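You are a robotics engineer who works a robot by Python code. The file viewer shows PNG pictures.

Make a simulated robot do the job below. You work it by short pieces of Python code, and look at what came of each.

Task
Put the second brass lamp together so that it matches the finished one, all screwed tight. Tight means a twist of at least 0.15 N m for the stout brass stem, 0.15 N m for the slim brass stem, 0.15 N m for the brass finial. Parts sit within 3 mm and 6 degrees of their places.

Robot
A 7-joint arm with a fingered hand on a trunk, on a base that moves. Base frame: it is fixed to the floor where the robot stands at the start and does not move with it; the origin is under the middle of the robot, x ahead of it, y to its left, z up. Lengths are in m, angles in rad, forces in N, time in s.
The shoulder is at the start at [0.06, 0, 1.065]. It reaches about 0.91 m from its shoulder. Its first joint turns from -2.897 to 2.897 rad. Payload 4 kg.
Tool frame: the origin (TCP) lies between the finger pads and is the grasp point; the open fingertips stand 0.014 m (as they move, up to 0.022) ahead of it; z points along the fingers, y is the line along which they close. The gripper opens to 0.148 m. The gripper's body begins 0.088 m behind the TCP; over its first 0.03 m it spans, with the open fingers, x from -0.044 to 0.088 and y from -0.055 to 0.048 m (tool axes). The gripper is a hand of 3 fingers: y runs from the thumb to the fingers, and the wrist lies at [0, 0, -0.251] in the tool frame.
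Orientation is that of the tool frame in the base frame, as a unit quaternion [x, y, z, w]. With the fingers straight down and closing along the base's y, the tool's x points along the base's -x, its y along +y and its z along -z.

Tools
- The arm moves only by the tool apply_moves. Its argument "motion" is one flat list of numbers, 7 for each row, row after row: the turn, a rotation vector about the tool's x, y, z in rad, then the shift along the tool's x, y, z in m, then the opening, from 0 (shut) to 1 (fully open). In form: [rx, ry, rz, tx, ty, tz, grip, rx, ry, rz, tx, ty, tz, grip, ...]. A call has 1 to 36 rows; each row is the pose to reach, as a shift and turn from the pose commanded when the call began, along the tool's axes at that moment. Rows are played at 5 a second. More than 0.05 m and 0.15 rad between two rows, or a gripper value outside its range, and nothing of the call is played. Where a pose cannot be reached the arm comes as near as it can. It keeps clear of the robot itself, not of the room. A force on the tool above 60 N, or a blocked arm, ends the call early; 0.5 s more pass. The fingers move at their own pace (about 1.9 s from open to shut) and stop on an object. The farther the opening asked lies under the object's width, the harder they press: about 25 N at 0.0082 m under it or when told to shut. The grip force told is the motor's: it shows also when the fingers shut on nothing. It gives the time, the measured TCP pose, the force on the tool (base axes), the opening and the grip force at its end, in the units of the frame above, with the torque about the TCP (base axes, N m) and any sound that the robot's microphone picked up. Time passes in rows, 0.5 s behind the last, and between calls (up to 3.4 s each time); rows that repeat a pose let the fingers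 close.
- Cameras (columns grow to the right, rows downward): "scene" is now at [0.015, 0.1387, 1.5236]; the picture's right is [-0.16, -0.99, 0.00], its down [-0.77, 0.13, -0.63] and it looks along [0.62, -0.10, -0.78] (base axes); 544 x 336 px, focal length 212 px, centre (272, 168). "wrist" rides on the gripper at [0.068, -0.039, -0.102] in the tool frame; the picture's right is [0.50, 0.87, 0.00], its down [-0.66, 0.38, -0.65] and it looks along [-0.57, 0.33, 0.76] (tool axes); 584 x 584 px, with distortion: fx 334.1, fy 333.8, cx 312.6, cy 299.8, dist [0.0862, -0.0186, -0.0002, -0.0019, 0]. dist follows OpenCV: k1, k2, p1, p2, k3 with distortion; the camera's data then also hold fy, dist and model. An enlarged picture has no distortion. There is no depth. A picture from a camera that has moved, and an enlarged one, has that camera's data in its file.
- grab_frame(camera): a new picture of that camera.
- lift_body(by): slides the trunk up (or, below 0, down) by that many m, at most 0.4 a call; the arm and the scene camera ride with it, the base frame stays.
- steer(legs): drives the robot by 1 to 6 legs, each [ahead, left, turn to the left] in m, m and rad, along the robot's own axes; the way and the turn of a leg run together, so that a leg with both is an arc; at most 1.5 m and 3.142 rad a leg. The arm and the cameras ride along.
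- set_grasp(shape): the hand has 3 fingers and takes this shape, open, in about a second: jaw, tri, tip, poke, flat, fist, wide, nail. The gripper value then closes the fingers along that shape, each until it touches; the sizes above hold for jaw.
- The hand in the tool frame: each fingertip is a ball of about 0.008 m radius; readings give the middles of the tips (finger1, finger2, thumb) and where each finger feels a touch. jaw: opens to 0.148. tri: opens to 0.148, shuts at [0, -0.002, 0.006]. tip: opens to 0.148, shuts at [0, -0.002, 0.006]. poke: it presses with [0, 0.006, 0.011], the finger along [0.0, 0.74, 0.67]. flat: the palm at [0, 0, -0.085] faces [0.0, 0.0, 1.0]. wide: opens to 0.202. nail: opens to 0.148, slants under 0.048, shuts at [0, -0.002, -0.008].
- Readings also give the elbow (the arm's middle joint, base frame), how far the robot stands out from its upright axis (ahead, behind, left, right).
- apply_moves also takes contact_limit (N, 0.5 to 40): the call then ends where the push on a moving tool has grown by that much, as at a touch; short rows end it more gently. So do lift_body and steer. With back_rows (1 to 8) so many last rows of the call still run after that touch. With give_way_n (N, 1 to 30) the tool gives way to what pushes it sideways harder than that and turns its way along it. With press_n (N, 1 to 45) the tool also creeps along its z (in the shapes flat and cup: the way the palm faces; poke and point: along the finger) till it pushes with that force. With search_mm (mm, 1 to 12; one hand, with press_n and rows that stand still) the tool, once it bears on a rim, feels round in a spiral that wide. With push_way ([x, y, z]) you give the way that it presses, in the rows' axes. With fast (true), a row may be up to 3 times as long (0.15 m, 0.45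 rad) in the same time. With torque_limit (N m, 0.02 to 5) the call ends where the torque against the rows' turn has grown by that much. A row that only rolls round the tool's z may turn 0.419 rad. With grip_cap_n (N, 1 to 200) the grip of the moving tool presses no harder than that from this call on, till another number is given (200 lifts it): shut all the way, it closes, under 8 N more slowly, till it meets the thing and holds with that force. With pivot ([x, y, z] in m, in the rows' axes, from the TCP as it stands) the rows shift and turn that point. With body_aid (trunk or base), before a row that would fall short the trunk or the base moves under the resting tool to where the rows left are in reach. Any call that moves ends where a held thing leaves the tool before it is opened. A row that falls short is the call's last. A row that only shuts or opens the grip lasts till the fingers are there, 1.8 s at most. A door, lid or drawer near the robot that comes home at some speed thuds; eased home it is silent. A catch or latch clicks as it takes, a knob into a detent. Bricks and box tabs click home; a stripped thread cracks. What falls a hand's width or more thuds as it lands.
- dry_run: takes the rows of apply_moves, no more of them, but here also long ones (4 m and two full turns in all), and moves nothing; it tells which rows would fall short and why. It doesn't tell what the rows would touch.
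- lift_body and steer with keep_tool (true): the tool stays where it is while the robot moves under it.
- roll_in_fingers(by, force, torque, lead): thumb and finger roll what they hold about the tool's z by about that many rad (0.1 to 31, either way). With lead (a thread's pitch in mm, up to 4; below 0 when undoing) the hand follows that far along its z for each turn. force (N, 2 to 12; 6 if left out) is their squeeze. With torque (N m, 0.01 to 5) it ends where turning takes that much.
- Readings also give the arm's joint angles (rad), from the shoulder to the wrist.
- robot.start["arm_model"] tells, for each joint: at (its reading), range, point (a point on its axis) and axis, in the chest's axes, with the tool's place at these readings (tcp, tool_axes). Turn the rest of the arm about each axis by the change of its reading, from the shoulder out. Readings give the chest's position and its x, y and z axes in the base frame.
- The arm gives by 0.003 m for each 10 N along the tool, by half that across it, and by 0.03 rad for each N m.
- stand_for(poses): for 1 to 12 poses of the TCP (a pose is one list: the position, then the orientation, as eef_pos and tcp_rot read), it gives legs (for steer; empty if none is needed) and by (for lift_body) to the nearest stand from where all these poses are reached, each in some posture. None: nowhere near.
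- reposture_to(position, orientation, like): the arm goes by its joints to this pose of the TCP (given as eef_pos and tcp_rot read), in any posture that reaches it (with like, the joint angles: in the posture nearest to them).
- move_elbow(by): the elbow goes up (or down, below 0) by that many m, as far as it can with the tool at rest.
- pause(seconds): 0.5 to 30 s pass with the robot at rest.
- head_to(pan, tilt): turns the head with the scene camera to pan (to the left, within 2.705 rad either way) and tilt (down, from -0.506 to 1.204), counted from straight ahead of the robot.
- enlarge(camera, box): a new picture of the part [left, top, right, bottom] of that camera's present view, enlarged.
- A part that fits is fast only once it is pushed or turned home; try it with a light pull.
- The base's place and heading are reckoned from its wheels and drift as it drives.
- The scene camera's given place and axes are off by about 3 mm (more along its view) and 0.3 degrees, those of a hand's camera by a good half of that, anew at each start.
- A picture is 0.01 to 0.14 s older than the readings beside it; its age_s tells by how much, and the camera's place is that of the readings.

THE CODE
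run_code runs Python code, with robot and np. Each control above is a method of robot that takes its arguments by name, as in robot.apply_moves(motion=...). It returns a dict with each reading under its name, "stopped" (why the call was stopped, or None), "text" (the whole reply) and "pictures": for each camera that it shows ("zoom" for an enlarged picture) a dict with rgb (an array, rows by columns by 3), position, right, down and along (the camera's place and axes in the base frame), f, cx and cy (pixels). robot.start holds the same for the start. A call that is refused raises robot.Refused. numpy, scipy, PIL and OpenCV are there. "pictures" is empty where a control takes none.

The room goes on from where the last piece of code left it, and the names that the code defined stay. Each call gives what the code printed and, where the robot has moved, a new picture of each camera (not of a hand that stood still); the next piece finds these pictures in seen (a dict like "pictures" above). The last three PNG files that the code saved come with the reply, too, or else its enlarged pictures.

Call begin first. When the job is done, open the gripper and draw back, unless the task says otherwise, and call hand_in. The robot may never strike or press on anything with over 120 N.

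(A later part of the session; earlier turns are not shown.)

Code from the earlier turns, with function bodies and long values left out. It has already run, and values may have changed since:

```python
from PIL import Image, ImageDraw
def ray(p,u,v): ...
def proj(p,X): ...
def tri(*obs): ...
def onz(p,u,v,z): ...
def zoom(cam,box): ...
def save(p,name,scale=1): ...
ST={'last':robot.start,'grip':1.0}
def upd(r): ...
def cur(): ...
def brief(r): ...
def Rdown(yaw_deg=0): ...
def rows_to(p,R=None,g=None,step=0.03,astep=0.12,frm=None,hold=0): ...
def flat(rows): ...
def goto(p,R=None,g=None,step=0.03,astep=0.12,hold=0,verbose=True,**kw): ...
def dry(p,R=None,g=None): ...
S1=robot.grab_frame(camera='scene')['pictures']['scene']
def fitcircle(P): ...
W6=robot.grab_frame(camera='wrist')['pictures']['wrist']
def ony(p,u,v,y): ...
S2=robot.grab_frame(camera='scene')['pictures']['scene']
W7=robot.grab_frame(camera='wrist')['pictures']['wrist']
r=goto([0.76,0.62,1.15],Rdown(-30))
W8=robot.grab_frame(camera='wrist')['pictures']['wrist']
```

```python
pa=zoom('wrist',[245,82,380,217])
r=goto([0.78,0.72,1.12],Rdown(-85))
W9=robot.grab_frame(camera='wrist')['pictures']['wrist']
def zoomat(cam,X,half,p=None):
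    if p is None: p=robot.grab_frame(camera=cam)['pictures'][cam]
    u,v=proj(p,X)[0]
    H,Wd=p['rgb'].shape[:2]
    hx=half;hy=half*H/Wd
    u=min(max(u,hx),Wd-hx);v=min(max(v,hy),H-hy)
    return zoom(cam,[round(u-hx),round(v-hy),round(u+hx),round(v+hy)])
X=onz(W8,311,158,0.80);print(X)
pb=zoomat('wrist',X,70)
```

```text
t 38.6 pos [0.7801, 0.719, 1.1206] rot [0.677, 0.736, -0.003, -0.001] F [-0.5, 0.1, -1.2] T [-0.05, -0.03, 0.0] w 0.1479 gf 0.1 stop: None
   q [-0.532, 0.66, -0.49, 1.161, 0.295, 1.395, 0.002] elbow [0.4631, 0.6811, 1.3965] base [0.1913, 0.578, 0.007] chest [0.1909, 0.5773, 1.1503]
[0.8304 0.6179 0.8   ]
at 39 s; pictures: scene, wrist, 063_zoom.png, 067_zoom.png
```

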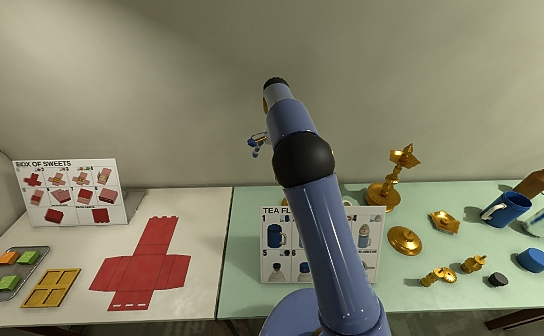

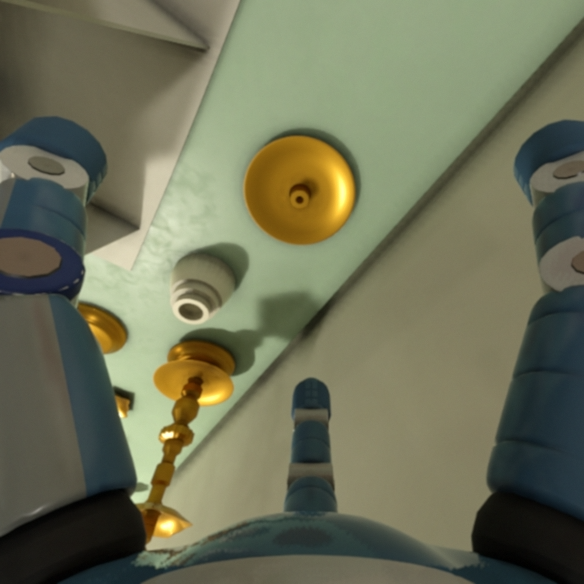

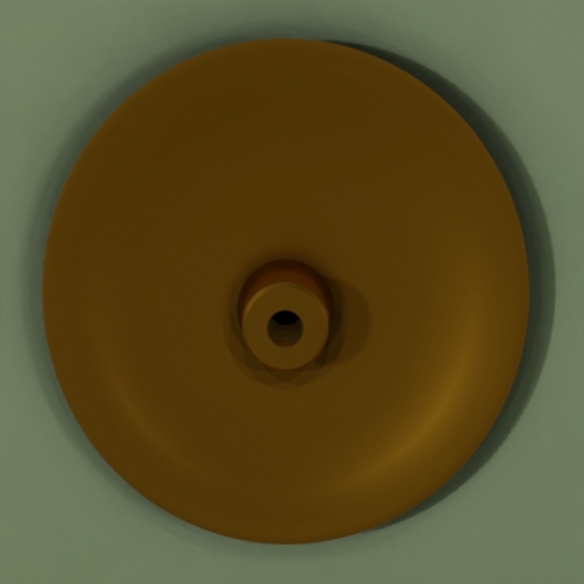

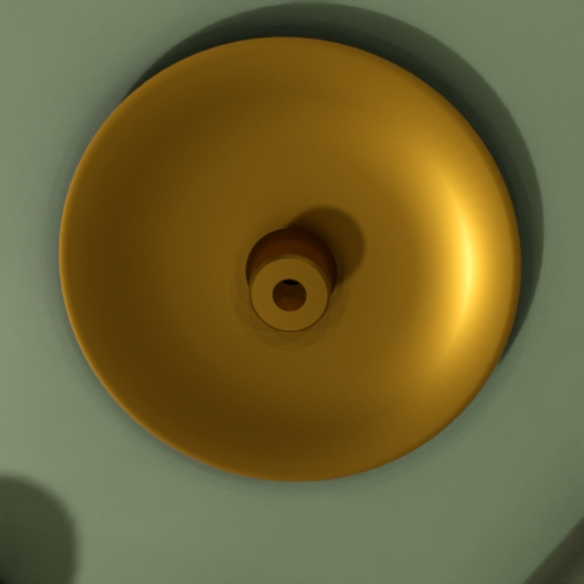

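```python
H,e=tri((pa,285,328),(pb,289.5,295));print(H,e)
z=H[2]
print('hub',fitcircle([onz(pa,u,v,z) for u,v in [(242,326),(285,282),(328,327),(285,370)]]),fitcircle([onz(pb,u,v,z) for u,v in [(251,293),(289,256),(328,294),(290,331)]]))
print('hole',fitcircle([onz(pa,u,v,z) for u,v in [(267,328),(285,310),(303,328),(285,347)]]),fitcircle([onz(pb,u,v,z) for u,v in [(272,295),(289,279),(306,295),(290,312)]]))
for z in (0.785,0.79,0.795,0.80):
    print(z,'rim',fitcircle([onz(pa,u,v,z) for u,v in [(43,290),(285,39),(529,290),(285,544)]]),fitcircle([onz(pb,u,v,z) for u,v in [(59,250),(282,37),(521,260),(298,481)]]))
    print(z,'hubfoot top',onz(pa,285,260,z),onz(pb,292,229,z))
zl2=zoom('wrist',[110,330,320,540])
```

```text
[0.8295 0.6178 0.8079] [0.0001, 0.0001]
hub (array([0.8292, 0.6178]), np.float64(0.012758410964077772), np.float64(3.038881263445865e-05)) (array([0.8293, 0.6181]), np.float64(0.012194943378519096), np.float64(0.0001466549095604058))
hole (array([0.8298, 0.6178]), np.float64(0.005360772720991826), np.float64(8.406095241488304e-07)) (array([0.8294, 0.6176]), np.float64(0.005384744275168005), np.float64(5.61332344478663e-05))
0.785 rim (array([0.8344, 0.6181]), np.float64(0.07534267938275965), np.float64(5.4782972854995996e-05)) (array([0.8324, 0.6125]), np.float64(0.07538516048075894), np.float64(2.6645564828449698e-05))
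0.785 hubfoot top [0.8171 0.6177 0.785 ] [0.8229 0.6278 0.785 ]
0.79 rim (array([0.8328, 0.6181]), np.float64(0.0745384236250426), np.float64(5.419818450258762e-05)) (array([0.8313, 0.6144]), np.float64(0.0745279264520939), np.float64(2.6342567730067157e-05))
0.79 hubfoot top [0.8156 0.6177 0.79  ] [0.8219 0.6296 0.79  ]
0.795 rim (array([0.8312, 0.6181]), np.float64(0.07373416786732995), np.float64(5.361339615017098e-05)) (array([0.8302, 0.6164]), np.float64(0.07367069242342168), np.float64(2.60395706316765e-05))
0.795 hubfoot top [0.8142 0.6178 0.795 ] [0.8209 0.6313 0.795 ]
0.8 rim (array([0.8295, 0.6181]), np.float64(0.07292991210960359), np.float64(5.3028607797731044e-05)) (array([0.8291, 0.6183]), np.float64(0.07281345839475883), np.float64(2.5736573533417982e-05))
0.8 hubfoot top [0.8127 0.6178 0.8   ] [0.82   0.6331 0.8   ]
at 39 s; pictures: 069_zoom.png
```

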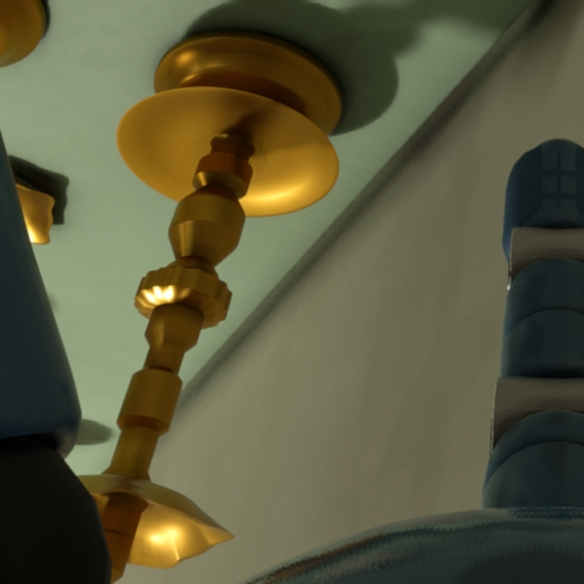

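```python
r=goto([0.8294,0.618,1.08],Rdown(-30))
def setg(g,n=2,**kw):
    ST['grip']=g
    r=upd(robot.apply_moves(motion=[0,0,0,0,0,0,g]*n,**kw));return r
for sh in ('tri','tip'):
    r=upd(robot.set_grasp(shape=sh));print(sh,r['grip_width'],r['fingertips'])
    for g in (0.6,0.35,0.17):
        r=setg(g);print(g,r['grip_width'],r['fingertips'])
print(r['text'])
```

```text
t 40.9 pos [0.8317, 0.6182, 1.0796] rot [0.258, 0.966, 0.004, 0.0] F [0.7, 0.2, -0.2] T [-0.03, -0.03, -0.02] w 0.1479 gf 0.0 stop: None
   q [-0.195, 0.763, -0.269, 1.058, 0.197, 1.342, -1.087] elbow [0.5056, 0.6187, 1.3693] base [0.1913, 0.578, 0.007] chest [0.1912, 0.5773, 1.1503]
tri 0.1479 [[0.0707, 0.0409, 0.0059], [-0.0713, 0.0415, 0.0063], [0.001, -0.0827, 0.0058]]
0.6 0.089 [[0.0446, 0.0257, 0.0061], [-0.0451, 0.0258, 0.006], [-0.0005, -0.0534, 0.006]]
0.35 0.0524 [[0.0286, 0.0166, 0.0054], [-0.0293, 0.0165, 0.0056], [-0.0001, -0.0342, 0.0058]]
0.17 0.0249 [[0.0168, 0.0092, 0.0049], [-0.0169, 0.0103, 0.0049], [0.0001, -0.0197, 0.0056]]
tip 0.1411 [[0.0694, 0.0401, 0.007], [-0.0706, 0.0405, 0.0065], [-0.0004, -0.0808, 0.0075]]
0.6 0.0896 [[0.0442, 0.0263, 0.0065], [-0.0449, 0.0258, 0.0064], [-0.0005, -0.0527, 0.0056]]
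0.35 0.0527 [[0.0286, 0.0166, 0.0063], [-0.0289, 0.0165, 0.0063], [0.0001, -0.0342, 0.0055]]
0.17 0.0255 [[0.0171, 0.0094, 0.0054], [-0.0175, 0.0096, 0.0059], [-0.0003, -0.0205, 0.0056]]
time_s: 52.9
eef_pos: [0.8316, 0.6183, 1.0799]
tcp_rot: [0.258, 0.966, 0.003, 0.0]
force: [0.3, 1.3, 0.0]
mean force: [0.15, 0.08, 0.03]
torque: [0.02, 0.0, 0.01]
grip_width: 0.0255
grasp_force: 0.0
shape: tip
fingertips: [[0.0171, 0.0094, 0.0054], [-0.0175, 0.0096, 0.0059], [-0.0003, -0.0205, 0.0056]]
joint angles: [-0.197, 0.763, -0.269, 1.059, 0.197, 1.34, -1.084]
elbow: [0.5051, 0.621, 1.3685]
joints allow a turn about the tool's z of: [4.363, -2.094]
trunk travel left (down, up): [-0.585, 0.005]
robot x, y, heading: [0.1913, 0.578, 0.007]
stands out: [0.701, 0.339, 0.329, 0.315]
chest position: [0.191, 0.5772, 1.1503]
chest axes: [[1.0, 0.0083, -0.0001], [-0.0083, 1.0, -0.0001], [0.0001, 0.0001, 1.0]]
head pan, tilt: [0.0, 0.752]
at 53 s; pictures: scene, wrist
```

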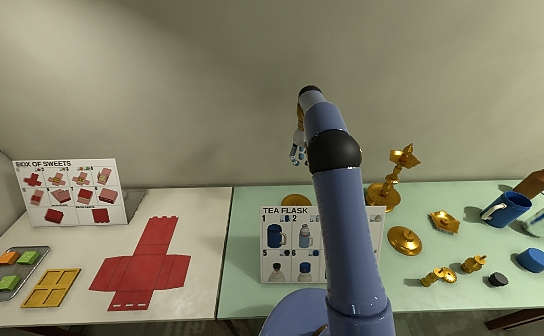

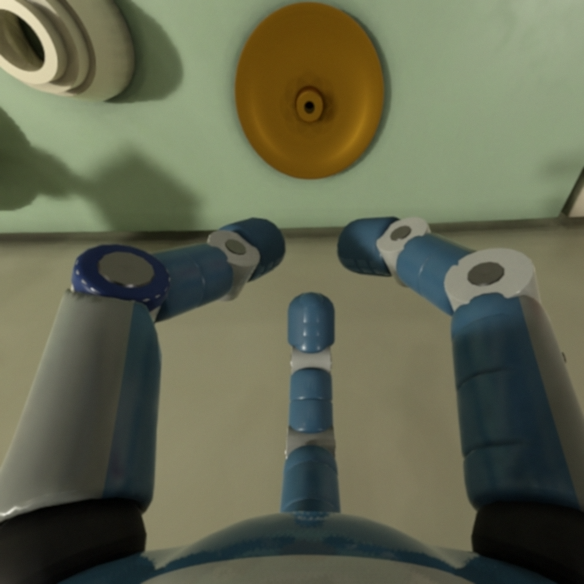

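```python
def clear_sign():
    p,R=cur();w=p+R.apply([0,0,-0.251]);e=np.array(ST['last']['elbow'])
    pts=np.linspace(e,w,60);edge=np.linspace([0.645,0.357,1.044],[0.645,0.78,1.044],60)
    return np.linalg.norm(pts[:,None]-edge[None],axis=2).min()
r=goto([0.8294,0.618,0.96],Rdown(-30),g=0.38);print(clear_sign())
r=goto([0.8294,0.618,0.87],Rdown(-30),step=0.02);print(clear_sign())
pc=zoomat('wrist',H,70)
```

```text
t 54.3 pos [0.8296, 0.6165, 0.9618] rot [0.259, 0.966, 0.0, 0.0] F [0.1, -0.1, -0.4] T [-0.01, 0.03, 0.01] w 0.057 gf 0.1 stop: None
   q [-0.215, 0.883, -0.276, 1.225, 0.243, 1.066, -1.121] elbow [0.5255, 0.6331, 1.3364] base [0.1913, 0.578, 0.007] chest [0.1932, 0.5762, 1.1515]
0.2258919121956419
t 55.8 pos [0.8284, 0.6179, 0.8685] rot [0.259, 0.966, 0.0, 0.0] F [-1.6, 0.2, 0.6] T [0.01, 0.02, 0.01] w 0.057 gf 0.0 stop: None
   q [-0.197, 1.026, -0.236, 1.246, 0.257, 0.897, -1.126] elbow [0.5534, 0.6308, 1.2944] base [0.1913, 0.578, 0.007] chest [0.1932, 0.5762, 1.1515]
0.1621396002297231
at 56 s; pictures: scene, wrist, 083_zoom.png
```

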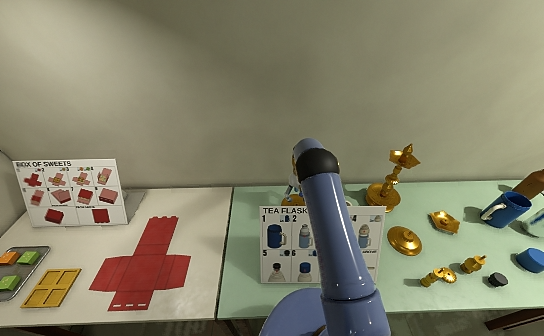

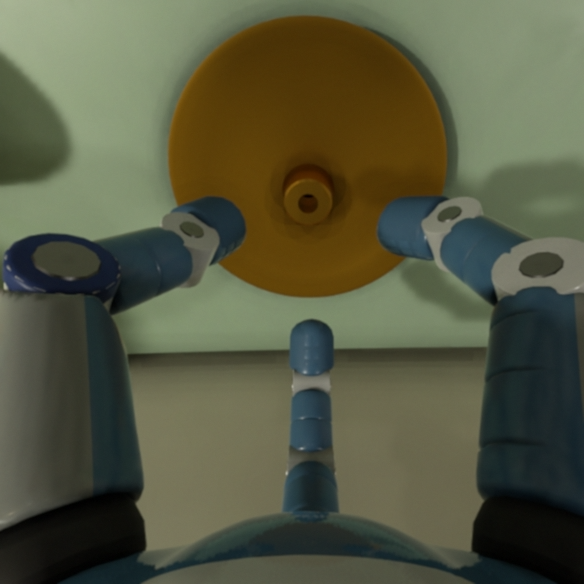

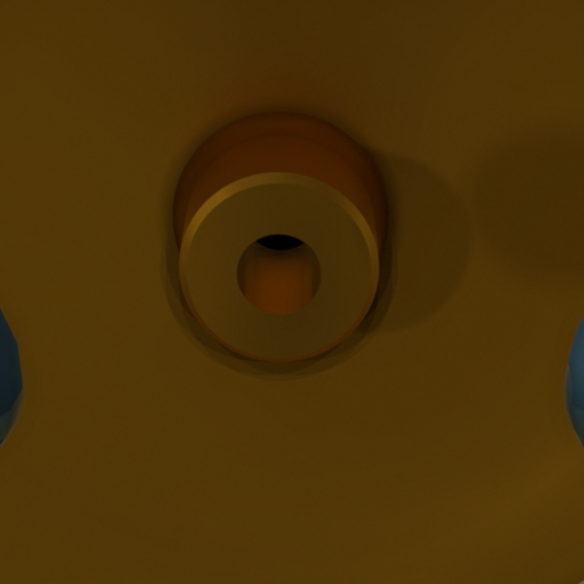

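```python
H,e=tri((pa,285,328),(pb,289.5,295),(pc,279,275));print(H,e)
print(onz(pc,279,275,H[2]))
print('hub',fitcircle([onz(pc,u,v,H[2]-0.001) for u,v in [(179,268),(279,172),(380,268),(280,363)]]))
for z in (0.785,0.79,0.795): print(z,fitcircle([onz(pc,u,v,z) for u,v in [(173,210),(279,111),(386,210),(205,140),(355,140)]]))
r=goto([H[0],H[1],0.825],Rdown(-30),step=0.015,g=0.3);print(clear_sign())
r=goto([H[0],H[1],0.797],Rdown(-30),step=0.003,contact_limit=3);print(clear_sign());print(r['text'])
```

```text
[0.83   0.6169 0.8046] [0.0011, 0.0003, 0.001]
[0.8291 0.6162 0.8046]
hub (array([0.8291, 0.6163]), np.float64(0.012857237784250906), np.float64(3.0913217966917024e-05))
0.785 (array([0.83  , 0.6161]), np.float64(0.01472961464606319), np.float64(6.747561612708461e-05))
0.79 (array([0.8279, 0.6162]), np.float64(0.014336824922191762), np.float64(6.567626636359965e-05))
0.795 (array([0.8258, 0.6163]), np.float64(0.013944035198290454), np.float64(6.387691660025712e-05))
t 56.8 pos [0.8301, 0.6183, 0.8275] rot [0.259, 0.966, 0.0, 0.0] F [-0.1, -0.7, 0.2] T [-0.01, 0.04, -0.03] w 0.0433 gf 0.1 stop: None
   q [-0.183, 1.11, -0.216, 1.222, 0.26, 0.836, -1.127] elbow [0.5665, 0.6306, 1.264] base [0.1913, 0.578, 0.007] chest [0.1932, 0.5762, 1.1515]
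0.13474394552660174
t 59.2 pos [0.8306, 0.6182, 0.806] rot [0.259, 0.966, 0.001, 0.0] F [-0.3, 0.3, 0.6] T [0.04, 0.02, -0.03] w 0.044 gf 0.1 stop: stopped in row 9: the force on the tool changed by as much as was asked; the commanded pose now lies on the row's line, as far along as the tool got
   q [-0.176, 1.159, -0.206, 1.194, 0.26, 0.815, -1.127] elbow [0.5689, 0.6282, 1.2501] base [0.1913, 0.578, 0.007] chest [0.1932, 0.5762, 1.1514]
0.12062696323158394
time_s: 59.2
eef_pos: [0.8306, 0.6182, 0.806]
tcp_rot: [0.259, 0.966, 0.001, 0.0]
force: [-0.3, 0.3, 0.6]
torque: [0.04, 0.02, -0.03]
grip_width: 0.044
grasp_force: 0.1
shape: tip
fingertips: [[0.0259, 0.0153, 0.006], [-0.0261, 0.0156, 0.0063], [-0.0005, -0.0309, 0.0063]]
touch: [[0.0242, 0.0161, 0.0154], -, -]
joint angles: [-0.176, 1.159, -0.206, 1.194, 0.26, 0.815, -1.127]
elbow: [0.5689, 0.6282, 1.2501]
joints allow a turn about the tool's z of: [4.538, -2.443]
trunk travel left (down, up): [-0.586, 0.004]
robot x, y, heading: [0.1913, 0.578, 0.007]
stands out: [0.707, 0.339, 0.329, 0.315]
chest position: [0.1932, 0.5762, 1.1514]
chest axes: [[1.0, 0.0083, 0.0], [-0.0083, 1.0, -0.0001], [0.0, 0.0001, 1.0]]
head pan, tilt: [0.0, 0.752]
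stopped in row 9: the force on the tool changed by as much as was asked; the commanded pose now lies on the row's line, as far along as the tool got
at 59 s; pictures: scene, wrist
```

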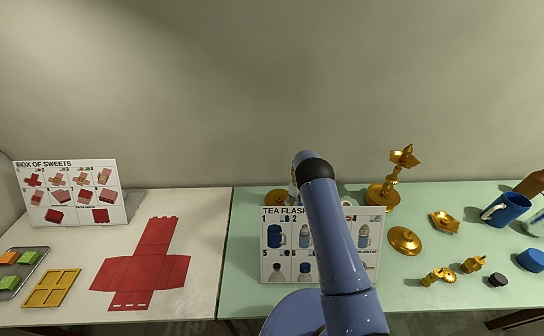

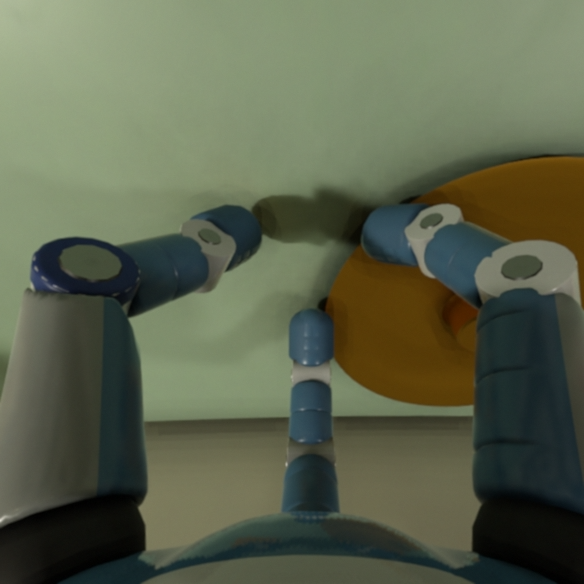

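```python
r=goto([0.8306,0.6182,0.83],Rdown(-30),step=0.004);print(r['text'])
Wa=robot.grab_frame(camera='wrist')['pictures']['wrist'];save(Wa,'a.png')
r=goto([0.8306,0.66,0.92],Rdown(-30),step=0.02)
```

```text
t 60.8 pos [0.832, 0.6187, 0.8305] rot [0.259, 0.966, 0.0, 0.001] F [0.2, -0.4, -0.7] T [-0.01, 0.0, 0.0] w 0.044 gf 0.2 stop: None
   q [-0.18, 1.11, -0.211, 1.208, 0.25, 0.848, -1.122] elbow [0.5643, 0.629, 1.2685] base [0.1913, 0.578, 0.007] chest [0.1933, 0.5763, 1.1514]
time_s: 60.8
eef_pos: [0.832, 0.6187, 0.8305]
tcp_rot: [0.259, 0.966, 0.0, 0.001]
force: [0.2, -0.4, -0.7]
torque: [-0.01, 0.0, 0.0]
grip_width: 0.044
grasp_force: 0.2
shape: tip
fingertips: [[0.0259, 0.0153, 0.006], [-0.0261, 0.0156, 0.0063], [-0.0005, -0.0309, 0.0063]]
joint angles: [-0.18, 1.11, -0.211, 1.208, 0.25, 0.848, -1.122]
elbow: [0.5643, 0.629, 1.2685]
joints allow a turn about the tool's z of: [4.538, -2.443]
trunk travel left (down, up): [-0.586, 0.004]
robot x, y, heading: [0.1913, 0.578, 0.007]
stands out: [0.708, 0.339, 0.329, 0.315]
chest position: [0.1933, 0.5763, 1.1514]
chest axes: [[1.0, 0.0083, -0.0001], [-0.0083, 1.0, -0.0001], [0.0001, 0.0001, 1.0]]
head pan, tilt: [0.0, 0.752]
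t 62.2 pos [0.8295, 0.6604, 0.9191] rot [0.259, 0.966, 0.0, 0.001] F [-0.5, 0.1, 0.3] T [0.03, 0.02, -0.02] w 0.044 gf 0.1 stop: None
   q [-0.26, 0.951, -0.223, 1.222, 0.216, 0.99, -1.03] elbow [0.5385, 0.6468, 1.3187] base [0.1913, 0.578, 0.007] chest [0.1934, 0.5762, 1.1514]
at 62 s; pictures: scene, wrist, a.png
```

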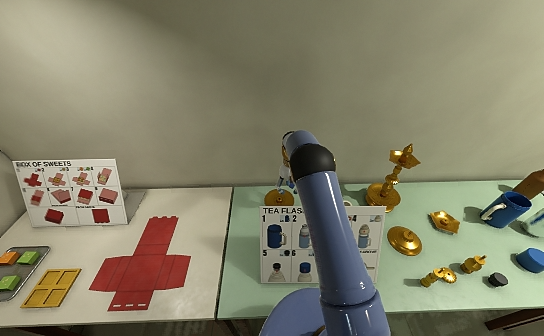

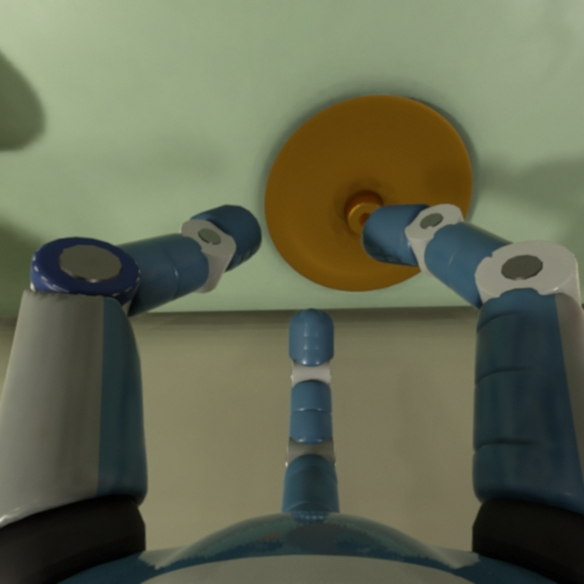

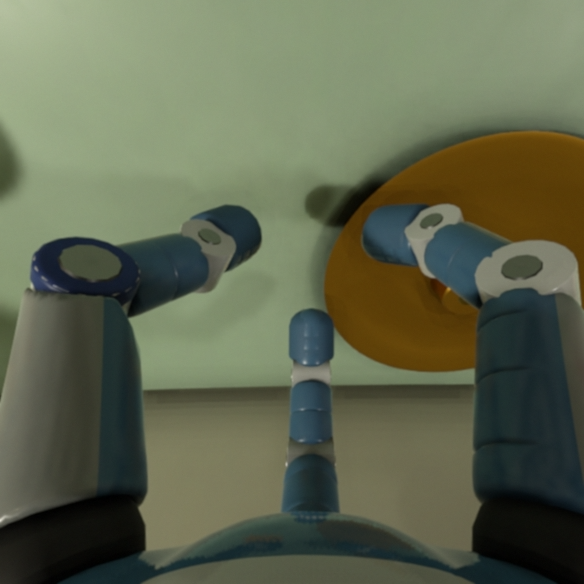

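```python
Wb=robot.grab_frame(camera='wrist')['pictures']['wrist']
X=onz(Wb,367,215,0.804);print(X)
r=goto([X[0]-0.02,X[1],0.90],Rdown(-30),g=0.45,step=0.02);print(clear_sign())
pd=zoomat('wrist',X,130)
r=goto([X[0]-0.02,X[1],0.90],Rdown(-120));print(clear_sign())
pe=zoomat('wrist',X,130)
```

```text
[0.8614 0.6979 0.804 ]
t 63.3 pos [0.8404, 0.6964, 0.8996] rot [0.259, 0.966, 0.0, 0.0] F [0.0, -0.8, -0.2] T [0.0, -0.02, -0.02] w 0.0666 gf 0.2 stop: None
   q [-0.302, 1.045, -0.215, 1.096, 0.216, 1.021, -0.96] elbow [0.5509, 0.6647, 1.288] base [0.1913, 0.578, 0.007] chest [0.1931, 0.5761, 1.1515]
0.18011629155408027
t 66.5 pos [0.8422, 0.6991, 0.9001] rot [0.865, 0.502, -0.003, 0.002] F [-0.4, 0.5, 0.4] T [0.0, 0.01, -0.01] w 0.0666 gf 0.1 stop: None
   q [-0.454, 1.098, -0.525, 1.093, 0.527, 1.079, 0.454] elbow [0.5417, 0.701, 1.2774] base [0.1913, 0.578, 0.007] chest [0.193, 0.577, 1.152]
0.17533665131641882
at 66 s; pictures: scene, wrist, 095_zoom.png, 098_zoom.png
```

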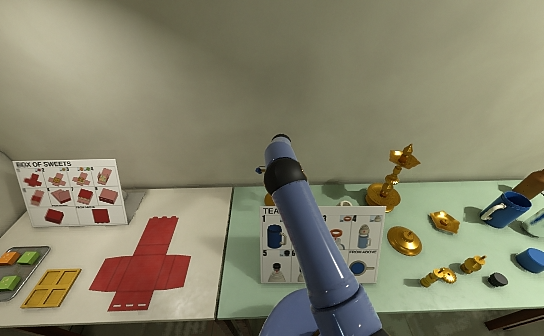

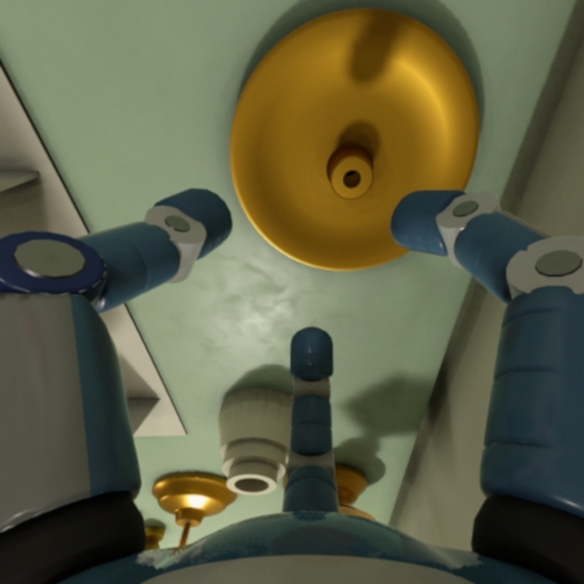

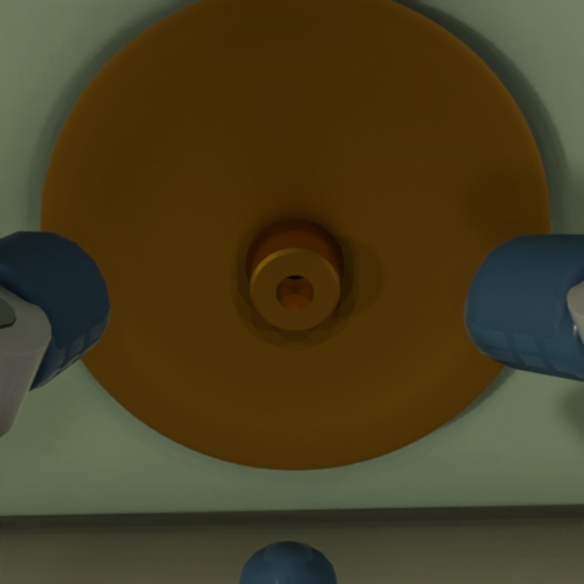

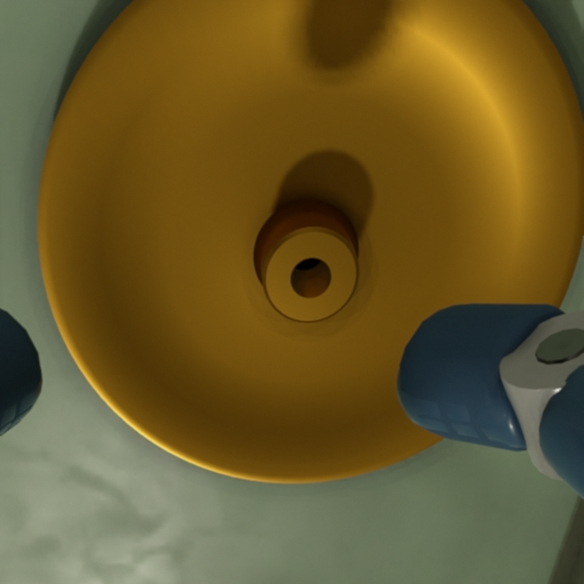

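```python
H,e=tri((pd,295,292.5),(pe,310.5,278));print(H,e)
for z in (0.785,0.79,0.795,0.80):
    print(z,'rim',fitcircle([onz(pd,u,v,z) for u,v in [(41,215),(130,18),(551,215),(295,470),(465,20),(160,430)]]),fitcircle([onz(pe,u,v,z) for u,v in [(39,225),(110,3),(290,483),(160,448),(540,15)]]))
for z in (0.78,0.785,0.79,0.795):
    print(z,'foot',fitcircle([onz(pd,u,v,z) for u,v in [(246,265),(295,219),(344,265)]]),fitcircle([onz(pe,u,v,z) for u,v in [(254,252),(308,198),(359,248)]]))
for z in (0.78,0.785,0.79):
    print(z,'edge',onz(pd,100,514,z),onz(pd,500,507,z),onz(W7,450,329,z))
```

```text
[0.8656 0.6987 0.8009] [0.0007, 0.0007]
0.785 rim (array([0.8662, 0.6995]), np.float64(0.07755944213129426), np.float64(0.0012557143685713779)) (array([0.8668, 0.6964]), np.float64(0.07712666386994688), np.float64(0.0009888857288690488))
0.79 rim (array([0.8638, 0.6995]), np.float64(0.07577318137285621), np.float64(0.0012267941850483272)) (array([0.8663, 0.6983]), np.float64(0.07534709156099628), np.float64(0.0009660687992688857))
0.795 rim (array([0.8615, 0.6994]), np.float64(0.07398692061441775), np.float64(0.001197874001525264)) (array([0.8657, 0.7001]), np.float64(0.07356751925204623), np.float64(0.0009432518696688197))
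0.8 rim (array([0.8591, 0.6994]), np.float64(0.07220065985598652), np.float64(0.0011689538180021902)) (array([0.8651, 0.702 ]), np.float64(0.07178794694309674), np.float64(0.0009204349400686727))
0.78 foot (array([0.8671, 0.6993]), np.float64(0.015204133558900318), np.float64(5.1067298114354855e-15)) (array([0.8667, 0.6972]), np.float64(0.015112501472998504), np.float64(4.675308054797085e-15))
0.785 foot (array([0.8647, 0.6992]), np.float64(0.01486185229914249), np.float64(7.511088898938203e-15)) (array([0.8662, 0.699 ]), np.float64(0.014771669234085464), np.float64(5.1488780607371035e-15))
0.79 foot (array([0.8624, 0.6992]), np.float64(0.014519571039367548), np.float64(4.896389482204473e-15)) (array([0.8656, 0.7008]), np.float64(0.014430836995158602), np.float64(6.502804792960548e-15))
0.795 foot (array([0.86  , 0.6992]), np.float64(0.014177289779558587), np.float64(1.0596221789722225e-14)) (array([0.8651, 0.7026]), np.float64(0.014090004756287829), np.float64(1.8637629310455184e-15))
0.78 edge [0.9725 0.6215 0.78  ] [0.9685 0.7812 0.78  ] [0.9713 0.9043 0.78  ]
0.785 edge [0.9678 0.6232 0.785 ] [0.9638 0.7793 0.785 ] [0.9662 0.9014 0.785 ]
0.79 edge [0.963  0.6249 0.79  ] [0.9592 0.7775 0.79  ] [0.9611 0.8985 0.79  ]
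at 66 s; pictures: none, as the robot has not moved
```

```python
r=goto([0.82,0.57,0.89],Rdown(-30),g=0.25,step=0.02)
r=upd(robot.move_elbow(by=0.05));brief(r)
r=goto([0.82,0.57,0.812],Rdown(-30),step=0.015);print(clear_sign())
for i in range(22):
    r=upd(robot.apply_moves(motion=[0,0,0,0,0,0.001,ST['grip']]))
    print(r['eef_pos'],r['force'],r.get('touch'))
    if r.get('touch') and any(isinstance(t,(list,tuple)) for t in r['touch']): break
print(r['text'])
```

```text
t 69.8 pos [0.82, 0.57, 0.8908] rot [0.262, 0.965, 0.002, 0.0] F [0.2, -0.7, -0.2] T [-0.03, 0.01, -0.03] w 0.0373 gf 0.1 stop: None
   q [-0.096, 0.956, -0.201, 1.314, 0.215, 0.892, -1.19] elbow [0.5442, 0.5991, 1.3174] base [0.1913, 0.578, 0.007] chest [0.1928, 0.5771, 1.1521]
t 70.2 pos [0.819, 0.5715, 0.8897] rot [0.262, 0.965, 0.002, 0.0] F [0.2, 0.5, 0.3] T [0.02, -0.02, 0.02] w 0.0373 gf 0.1 stop: None
   q [-0.096, 0.958, -0.201, 1.312, 0.215, 0.892, -1.19] elbow [0.546, 0.6021, 1.3138] base [0.1913, 0.578, 0.007] chest [0.1929, 0.577, 1.1521]
t 71.8 pos [0.8214, 0.5683, 0.8125] rot [0.256, 0.967, 0.002, -0.001] F [0.4, 0.0, 0.4] T [0.01, 0.01, 0.01] w 0.0373 gf 0.0 stop: None
   q [-0.07, 1.117, -0.168, 1.257, 0.218, 0.787, -1.203] elbow [0.5694, 0.5955, 1.2689] base [0.1913, 0.578, 0.007] chest [0.193, 0.577, 1.1521]
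0.12667423331626929
[0.8216, 0.5669, 0.8112] [0.1, -0.4, -0.8] None
[0.8207, 0.5669, 0.8106] [-0.3, -0.3, -0.8] None
[0.8194, 0.5665, 0.8086] [0.6, 0.5, 0.1] None
[0.8195, 0.5666, 0.8083] [0.5, -0.2, 0.2] None
[0.8213, 0.567, 0.8063] [-0.9, 0.4, -0.4] None
[0.8203, 0.5675, 0.8047] [-0.3, 0.8, -0.1] None
[0.8192, 0.5677, 0.8031] [0.6, -0.1, 0.6] None
[0.8204, 0.567, 0.8046] [0.2, 0.2, -0.6] None
[0.8203, 0.5685, 0.8024] [0.0, 0.7, 0.3] None
[0.8204, 0.5685, 0.8024] [0.6, -0.2, -0.3] None
[0.821, 0.5694, 0.8016] [-0.5, -0.8, 0.8] None
[0.8213, 0.5676, 0.8001] [-0.2, -1.3, -0.4] None
[0.8201, 0.5673, 0.7988] [-0.1, 0.4, 0.0] None
[0.8207, 0.5675, 0.7982] [0.7, 0.1, -0.7] None
[0.8205, 0.5672, 0.7957] [0.3, -0.3, -0.2] None
[0.8205, 0.5678, 0.7944] [-0.2, 0.7, 0.4] None
[0.8205, 0.5678, 0.7944] [0.4, 0.5, 0.1] [[0.0222, 0.013, 0.0152], None, None]
time_s: 80.2
eef_pos: [0.8205, 0.5678, 0.7944]
tcp_rot: [0.256, 0.967, 0.002, -0.001]
force: [0.4, 0.5, 0.1]
torque: [-0.01, 0.02, -0.01]
grip_width: 0.0373
grasp_force: 0.1
shape: tip
fingertips: [[0.0236, 0.0139, 0.0062], [-0.0229, 0.0136, 0.0055], [0.0003, -0.0269, 0.0062]]
touch: [[0.0222, 0.013, 0.0152], -, -]
joint angles: [-0.066, 1.15, -0.161, 1.248, 0.218, 0.763, -1.203]
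elbow: [0.5761, 0.5954, 1.2548]
joints allow a turn about the tool's z of: [4.712, -2.443]
trunk travel left (down, up): [-0.586, 0.004]
robot x, y, heading: [0.1913, 0.578, 0.007]
stands out: [0.695, 0.339, 0.329, 0.315]
chest position: [0.1929, 0.577, 1.1521]
chest axes: [[1.0, 0.0083, -0.0001], [-0.0083, 1.0, -0.0001], [0.0001, 0.0001, 1.0]]
head pan, tilt: [0.0, 0.752]
at 80 s; pictures: scene, wrist
```

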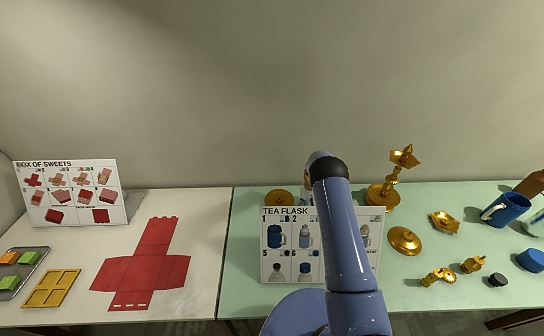

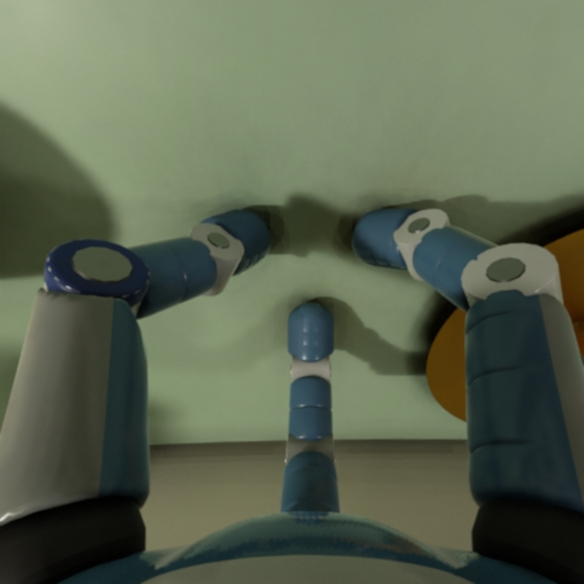

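```python
def touched(r):
    t=r.get('touch');return bool(t) and any(isinstance(x,(list,tuple)) for x in t)
r=goto([0.82,0.57,0.85],Rdown(-30),g=0.3,step=0.02,verbose=False)
r=goto([0.8656,0.699,0.85],Rdown(-30),step=0.02);print(clear_sign())
r=goto([0.8656,0.699,0.825],Rdown(-30),step=0.006);print(clear_sign())
pf=zoomat('wrist',[0.8656,0.699,0.801],100)
```

```text
t 83.0 pos [0.8651, 0.7009, 0.8489] rot [0.258, 0.966, -0.003, 0.0] F [0.8, -0.2, -0.1] T [0.0, 0.01, 0.01] w 0.0442 gf 0.1 stop: None
   q [-0.274, 1.223, -0.195, 0.892, 0.206, 1.045, -0.939] elbow [0.5725, 0.6653, 1.2324] base [0.1913, 0.578, 0.007] chest [0.1917, 0.5779, 1.1509]
0.14181410424118063
t 84.2 pos [0.8655, 0.6979, 0.8234] rot [0.256, 0.967, 0.002, 0.0] F [0.0, -0.3, -0.8] T [0.01, 0.0, -0.02] w 0.0442 gf 0.0 stop: None
   q [-0.26, 1.271, -0.183, 0.874, 0.211, 1.012, -0.949] elbow [0.5709, 0.66, 1.2161] base [0.1913, 0.578, 0.007] chest [0.1917, 0.5778, 1.1509]
0.12299595003588366
at 84 s; pictures: scene, wrist, 125_zoom.png
```

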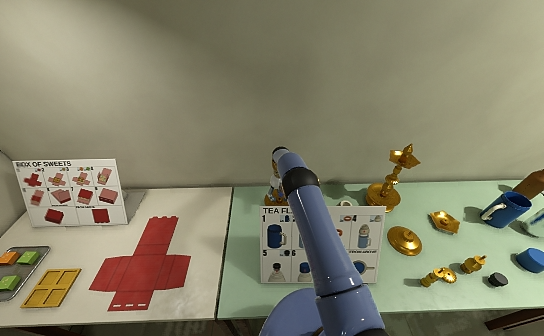

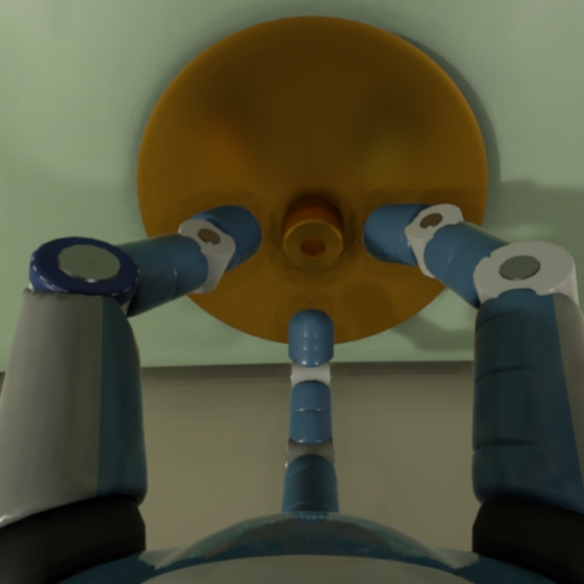

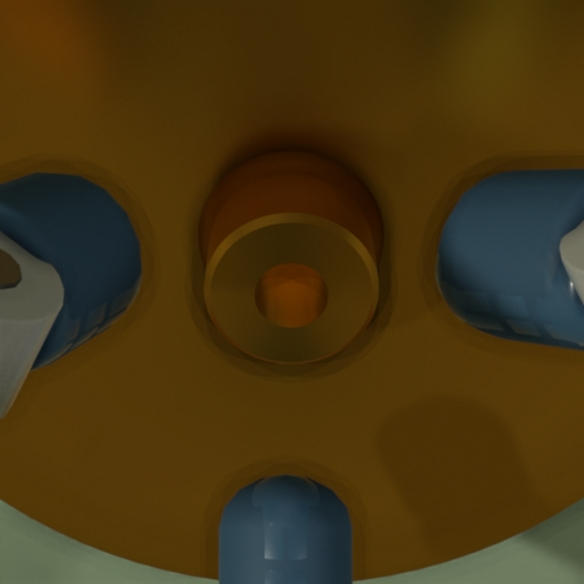

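```python
print(tri((pd,295,292.5),(pe,310.5,278),(pf,291.5,295)),onz(pf,291.5,295,0.801))
r=setg(0.26)
imgs=[]
for i in range(22):
    r=upd(robot.apply_moves(motion=[0,0,0,0,0,0.001,ST['grip']]))
    print(r['eef_pos'],r['force'],r.get('touch'))
    imgs.append(r['pictures']['wrist']['rgb'][150:350,210:410])
    if touched(r) or r['eef_pos'][2]<0.8035: break
print(r['text'])
Image.fromarray(np.hstack(imgs[-5:])).save('a.png')
```

```text
(array([0.8655, 0.699 , 0.8018]), [0.0009, 0.0006, 0.0004]) [0.8665 0.6991 0.801 ]
[0.8655, 0.6981, 0.8233] [0.0, -0.5, -0.3] None
Traceback (most recent call last):
  File "code26", line 7, in <module>
    imgs.append(r['pictures']['wrist']['rgb'][150:350,210:410])
                ~~~~~~~~~~~~~^^^^^^^^^
KeyError: 'wrist'
at 86 s; pictures: scene, wrist
```

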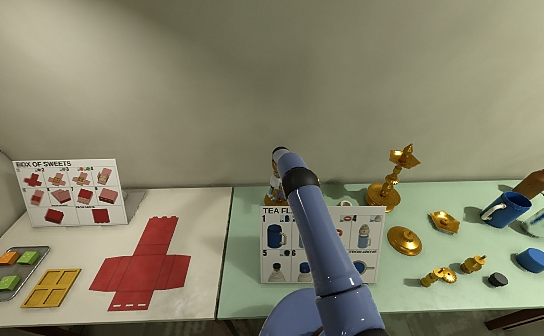

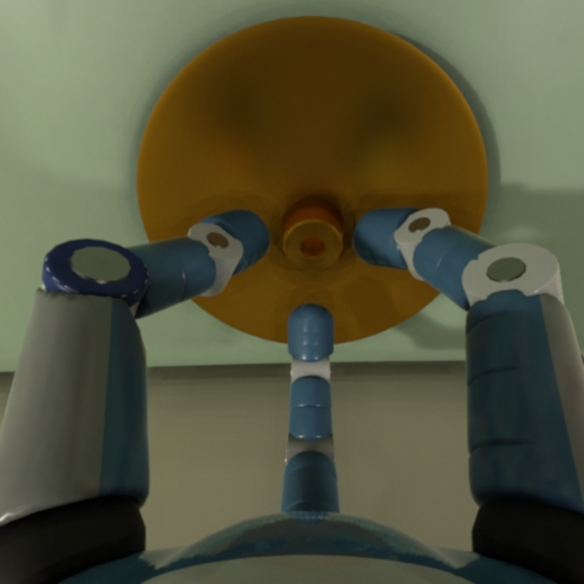

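```python
def wr(): return robot.grab_frame(camera='wrist')['pictures']['wrist']
def sc(): return robot.grab_frame(camera='scene')['pictures']['scene']
imgs=[]
for i in range(22):
    r=upd(robot.apply_moves(motion=[0,0,0,0,0,0.001,ST['grip']]))
    print(r['eef_pos'],r['force'],r.get('touch'))
    imgs.append(wr()['rgb'][150:350,210:410])
    if touched(r) or r['eef_pos'][2]<0.8035: break
print(r['text'])
Image.fromarray(np.hstack(imgs[-5:])).save('a.png')
```

```text
[0.8656, 0.6982, 0.823] [0.4, 0.3, -0.4] None
[0.8647, 0.6987, 0.8219] [0.6, 0.8, 0.3] None
[0.865, 0.699, 0.8212] [-0.3, -0.1, 0.8] None
[0.8637, 0.6987, 0.8204] [-0.4, 0.3, 0.1] None
[0.8656, 0.6991, 0.8196] [0.1, -0.7, -0.2] None
[0.8664, 0.6973, 0.8167] [-0.4, 0.5, -0.2] None
[0.8665, 0.6974, 0.8166] [-0.2, 0.8, -0.3] None
[0.8657, 0.6987, 0.8161] [0.1, 0.4, 0.5] None
[0.8658, 0.6989, 0.8153] [-0.3, 0.3, -0.3] None
[0.8669, 0.6974, 0.8139] [0.3, 0.6, -0.6] None
[0.8656, 0.6977, 0.8137] [0.0, -0.2, -0.4] None
[0.8658, 0.6974, 0.8121] [-0.2, -0.1, -0.4] None
[0.8664, 0.6985, 0.8106] [0.6, -0.3, 0.0] None
[0.8641, 0.6984, 0.8086] [0.2, 0.4, -1.0] None
[0.8653, 0.6971, 0.8088] [0.8, 1.3, -0.2] None
[0.8654, 0.6972, 0.8086] [-0.4, 0.0, -0.6] None
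[0.8658, 0.6993, 0.8058] [-0.3, -0.6, 0.5] None
[0.8659, 0.6993, 0.8056] [0.8, 0.7, -0.2] None
[0.8656, 0.6978, 0.804] [0.5, 0.0, -0.4] None
[0.8649, 0.698, 0.8042] [0.3, 0.1, -0.2] None
[0.865, 0.6981, 0.8042] [0.9, -0.3, -0.4] None
[0.866, 0.6973, 0.802] [-0.7, -0.8, 0.7] None
time_s: 96.8
eef_pos: [0.866, 0.6973, 0.802]
tcp_rot: [0.256, 0.967, 0.002, 0.0]
force: [-0.7, -0.8, 0.7]
torque: [0.01, 0.0, 0.01]
grip_width: 0.0374
grasp_force: 0.1
shape: tip
fingertips: [[0.023, 0.0132, 0.0054], [-0.024, 0.0126, 0.0063], [0.0003, -0.027, 0.0057]]
joint angles: [-0.253, 1.321, -0.178, 0.838, 0.209, 0.995, -0.948]
elbow: [0.5783, 0.6595, 1.1985]
joints allow a turn about the tool's z of: [4.189, -2.269]
trunk travel left (down, up): [-0.586, 0.004]
robot x, y, heading: [0.1913, 0.578, 0.007]
stands out: [0.741, 0.339, 0.329, 0.315]
chest position: [0.1917, 0.5778, 1.1509]
chest axes: [[1.0, 0.0083, -0.0002], [-0.0083, 1.0, -0.0001], [0.0002, 0.0001, 1.0]]
head pan, tilt: [0.0, 0.752]
at 97 s; pictures: scene, wrist, a.png
```

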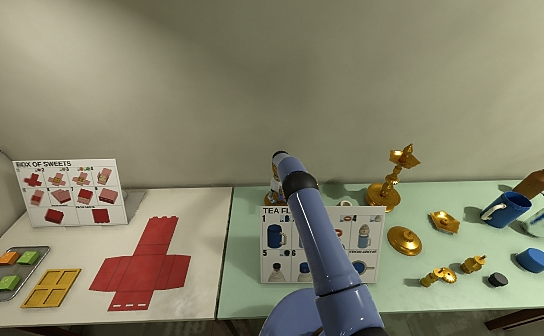

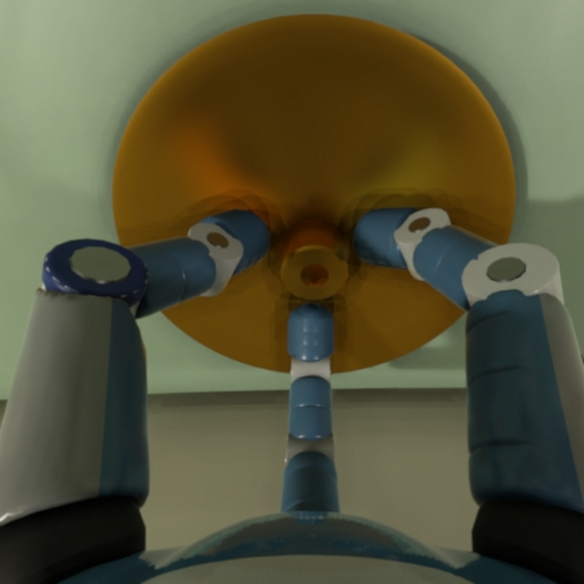

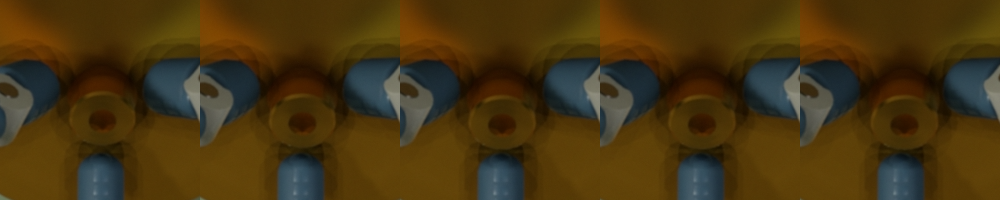

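```python
r=setg(0.0,n=3,grip_cap_n=6);brief(r);print(r['fingertips'],r.get('touch'))
r=setg(0.0,n=3,grip_cap_n=15);brief(r);print(r['fingertips'],r.get('touch'))
```

```text
t 98.4 pos [0.8659, 0.6979, 0.8024] rot [0.256, 0.967, 0.002, 0.0] F [0.0, 1.4, 0.2] T [0.01, -0.02, 0.02] w 0.0201 gf 4.4 stop: None
   q [-0.255, 1.323, -0.176, 0.838, 0.209, 0.995, -0.946] elbow [0.5784, 0.661, 1.1974] base [0.1913, 0.578, 0.007] chest [0.1916, 0.5779, 1.1509]
[[0.0172, 0.0092, 0.0064], [-0.0165, 0.0084, 0.0061], [0.0001, -0.0181, 0.0066]] [[0.0122, 0.0076, 0.0062], [-0.0108, 0.0068, 0.0057], [0.0001, -0.0122, 0.0048]]
t 99.1 pos [0.8658, 0.6977, 0.8021] rot [0.256, 0.967, 0.002, -0.001] F [-0.3, 0.1, -0.8] T [0.03, 0.04, -0.01] w 0.02 gf 10.5 stop: None
   q [-0.255, 1.323, -0.176, 0.838, 0.209, 0.995, -0.948] elbow [0.5782, 0.6562, 1.1987] base [0.1913, 0.578, 0.007] chest [0.1916, 0.5779, 1.1509]
[[0.0172, 0.0092, 0.0064], [-0.015, 0.0076, 0.0055], [0.0002, -0.0186, 0.0058]] [[0.0113, 0.0085, 0.0057], [-0.0095, 0.0071, 0.0055], [0.0, -0.0122, 0.0054]]
at 99 s; pictures: scene, wrist
```

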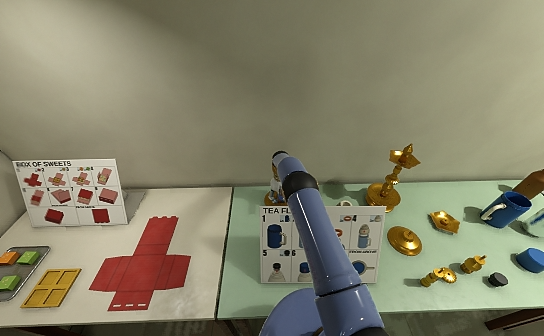

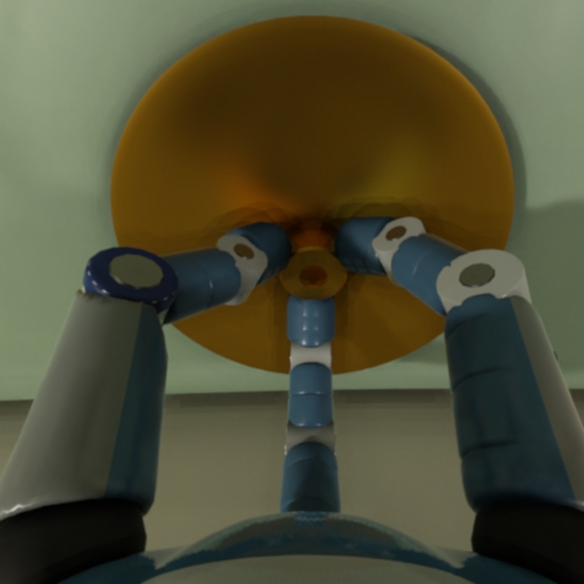

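```python
r=goto([0.8658,0.698,0.832],Rdown(-30),step=0.004,hold=3,grip_cap_n=20);print(r['text'])
```

```text
t 101.4 pos [0.8662, 0.6971, 0.8314] rot [0.261, 0.965, 0.002, -0.001] F [0.2, 0.1, -5.0] T [-0.01, -0.01, -0.01] w 0.0204 gf 19.7 stop: None
   q [-0.258, 1.257, -0.178, 0.878, 0.204, 1.021, -0.939] elbow [0.5692, 0.6595, 1.2198] base [0.1913, 0.578, 0.007] chest [0.192, 0.5779, 1.1509]
time_s: 101.4
eef_pos: [0.8662, 0.6971, 0.8314]
tcp_rot: [0.261, 0.965, 0.002, -0.001]
force: [0.2, 0.1, -5.0]
mean force: [-0.11, 0.43, -4.83]
torque: [-0.01, -0.01, -0.01]
grip_width: 0.0204
grasp_force: 19.7
shape: tip
fingertips: [[0.0155, 0.0093, 0.0061], [-0.015, 0.0076, 0.0055], [-0.0002, -0.0174, 0.0048]]
touch: [[0.0117, 0.0073, 0.0062], [-0.0101, 0.0074, 0.0061], [-0.0003, -0.0125, 0.0051]]
joint angles: [-0.258, 1.257, -0.178, 0.878, 0.204, 1.021, -0.939]
elbow: [0.5692, 0.6595, 1.2198]
joints allow a turn about the tool's z of: [4.189, -2.269]
trunk travel left (down, up): [-0.586, 0.004]
robot x, y, heading: [0.1913, 0.578, 0.007]
stands out: [0.734, 0.339, 0.329, 0.315]
chest position: [0.192, 0.5779, 1.1509]
chest axes: [[1.0, 0.0083, -0.0005], [-0.0083, 1.0, -0.0002], [0.0005, 0.0002, 1.0]]
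head pan, tilt: [0.0, 0.752]
at 101 s; pictures: scene, wrist
```

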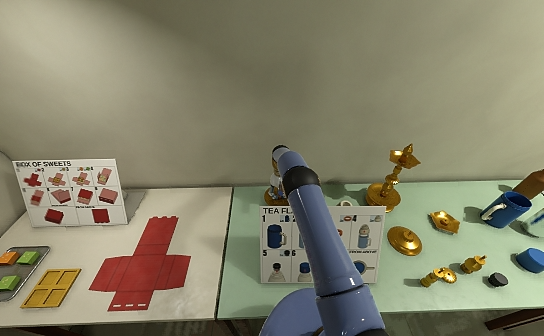

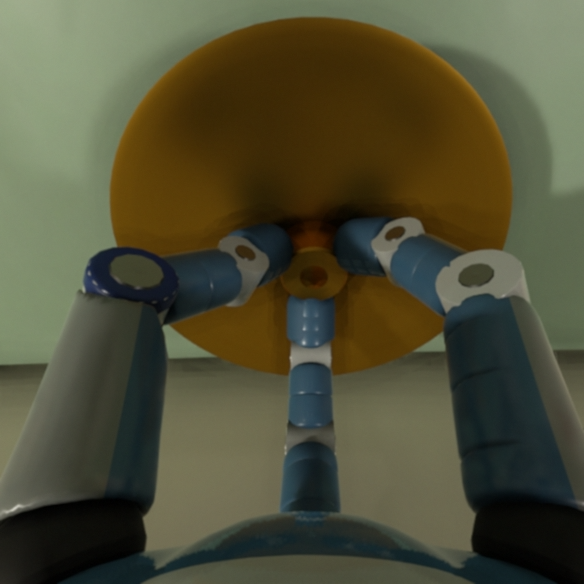

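```python
a=zoom('wrist',[263,220,363,320])
r=setg(0.0,n=3,grip_cap_n=25)
r=upd(robot.pause(seconds=8));brief(r);print(r['fingertips'],r['touch'])
b=zoom('wrist',[263,220,363,320])
Image.fromarray(np.hstack([a['rgb'],b['rgb']])).save('a.png')
```

```text
t 110.1 pos [0.8662, 0.6971, 0.8314] rot [0.261, 0.965, 0.002, -0.001] F [0.6, 0.4, -4.8] T [0.0, 0.03, -0.02] w 0.0208 gf 25.0 stop: None
   q [-0.258, 1.257, -0.178, 0.878, 0.204, 1.021, -0.939] elbow [0.5692, 0.6595, 1.2198] base [0.1913, 0.578, 0.007] chest [0.192, 0.5779, 1.1509]
[[0.0155, 0.0093, 0.0061], [-0.0135, 0.0097, 0.005], [0.0005, -0.0158, 0.0051]] [[0.0114, 0.0074, 0.0053], [-0.0093, 0.0072, 0.0049], [-0.0001, -0.0109, 0.0052]]
at 110 s; pictures: scene, wrist, a.png
```

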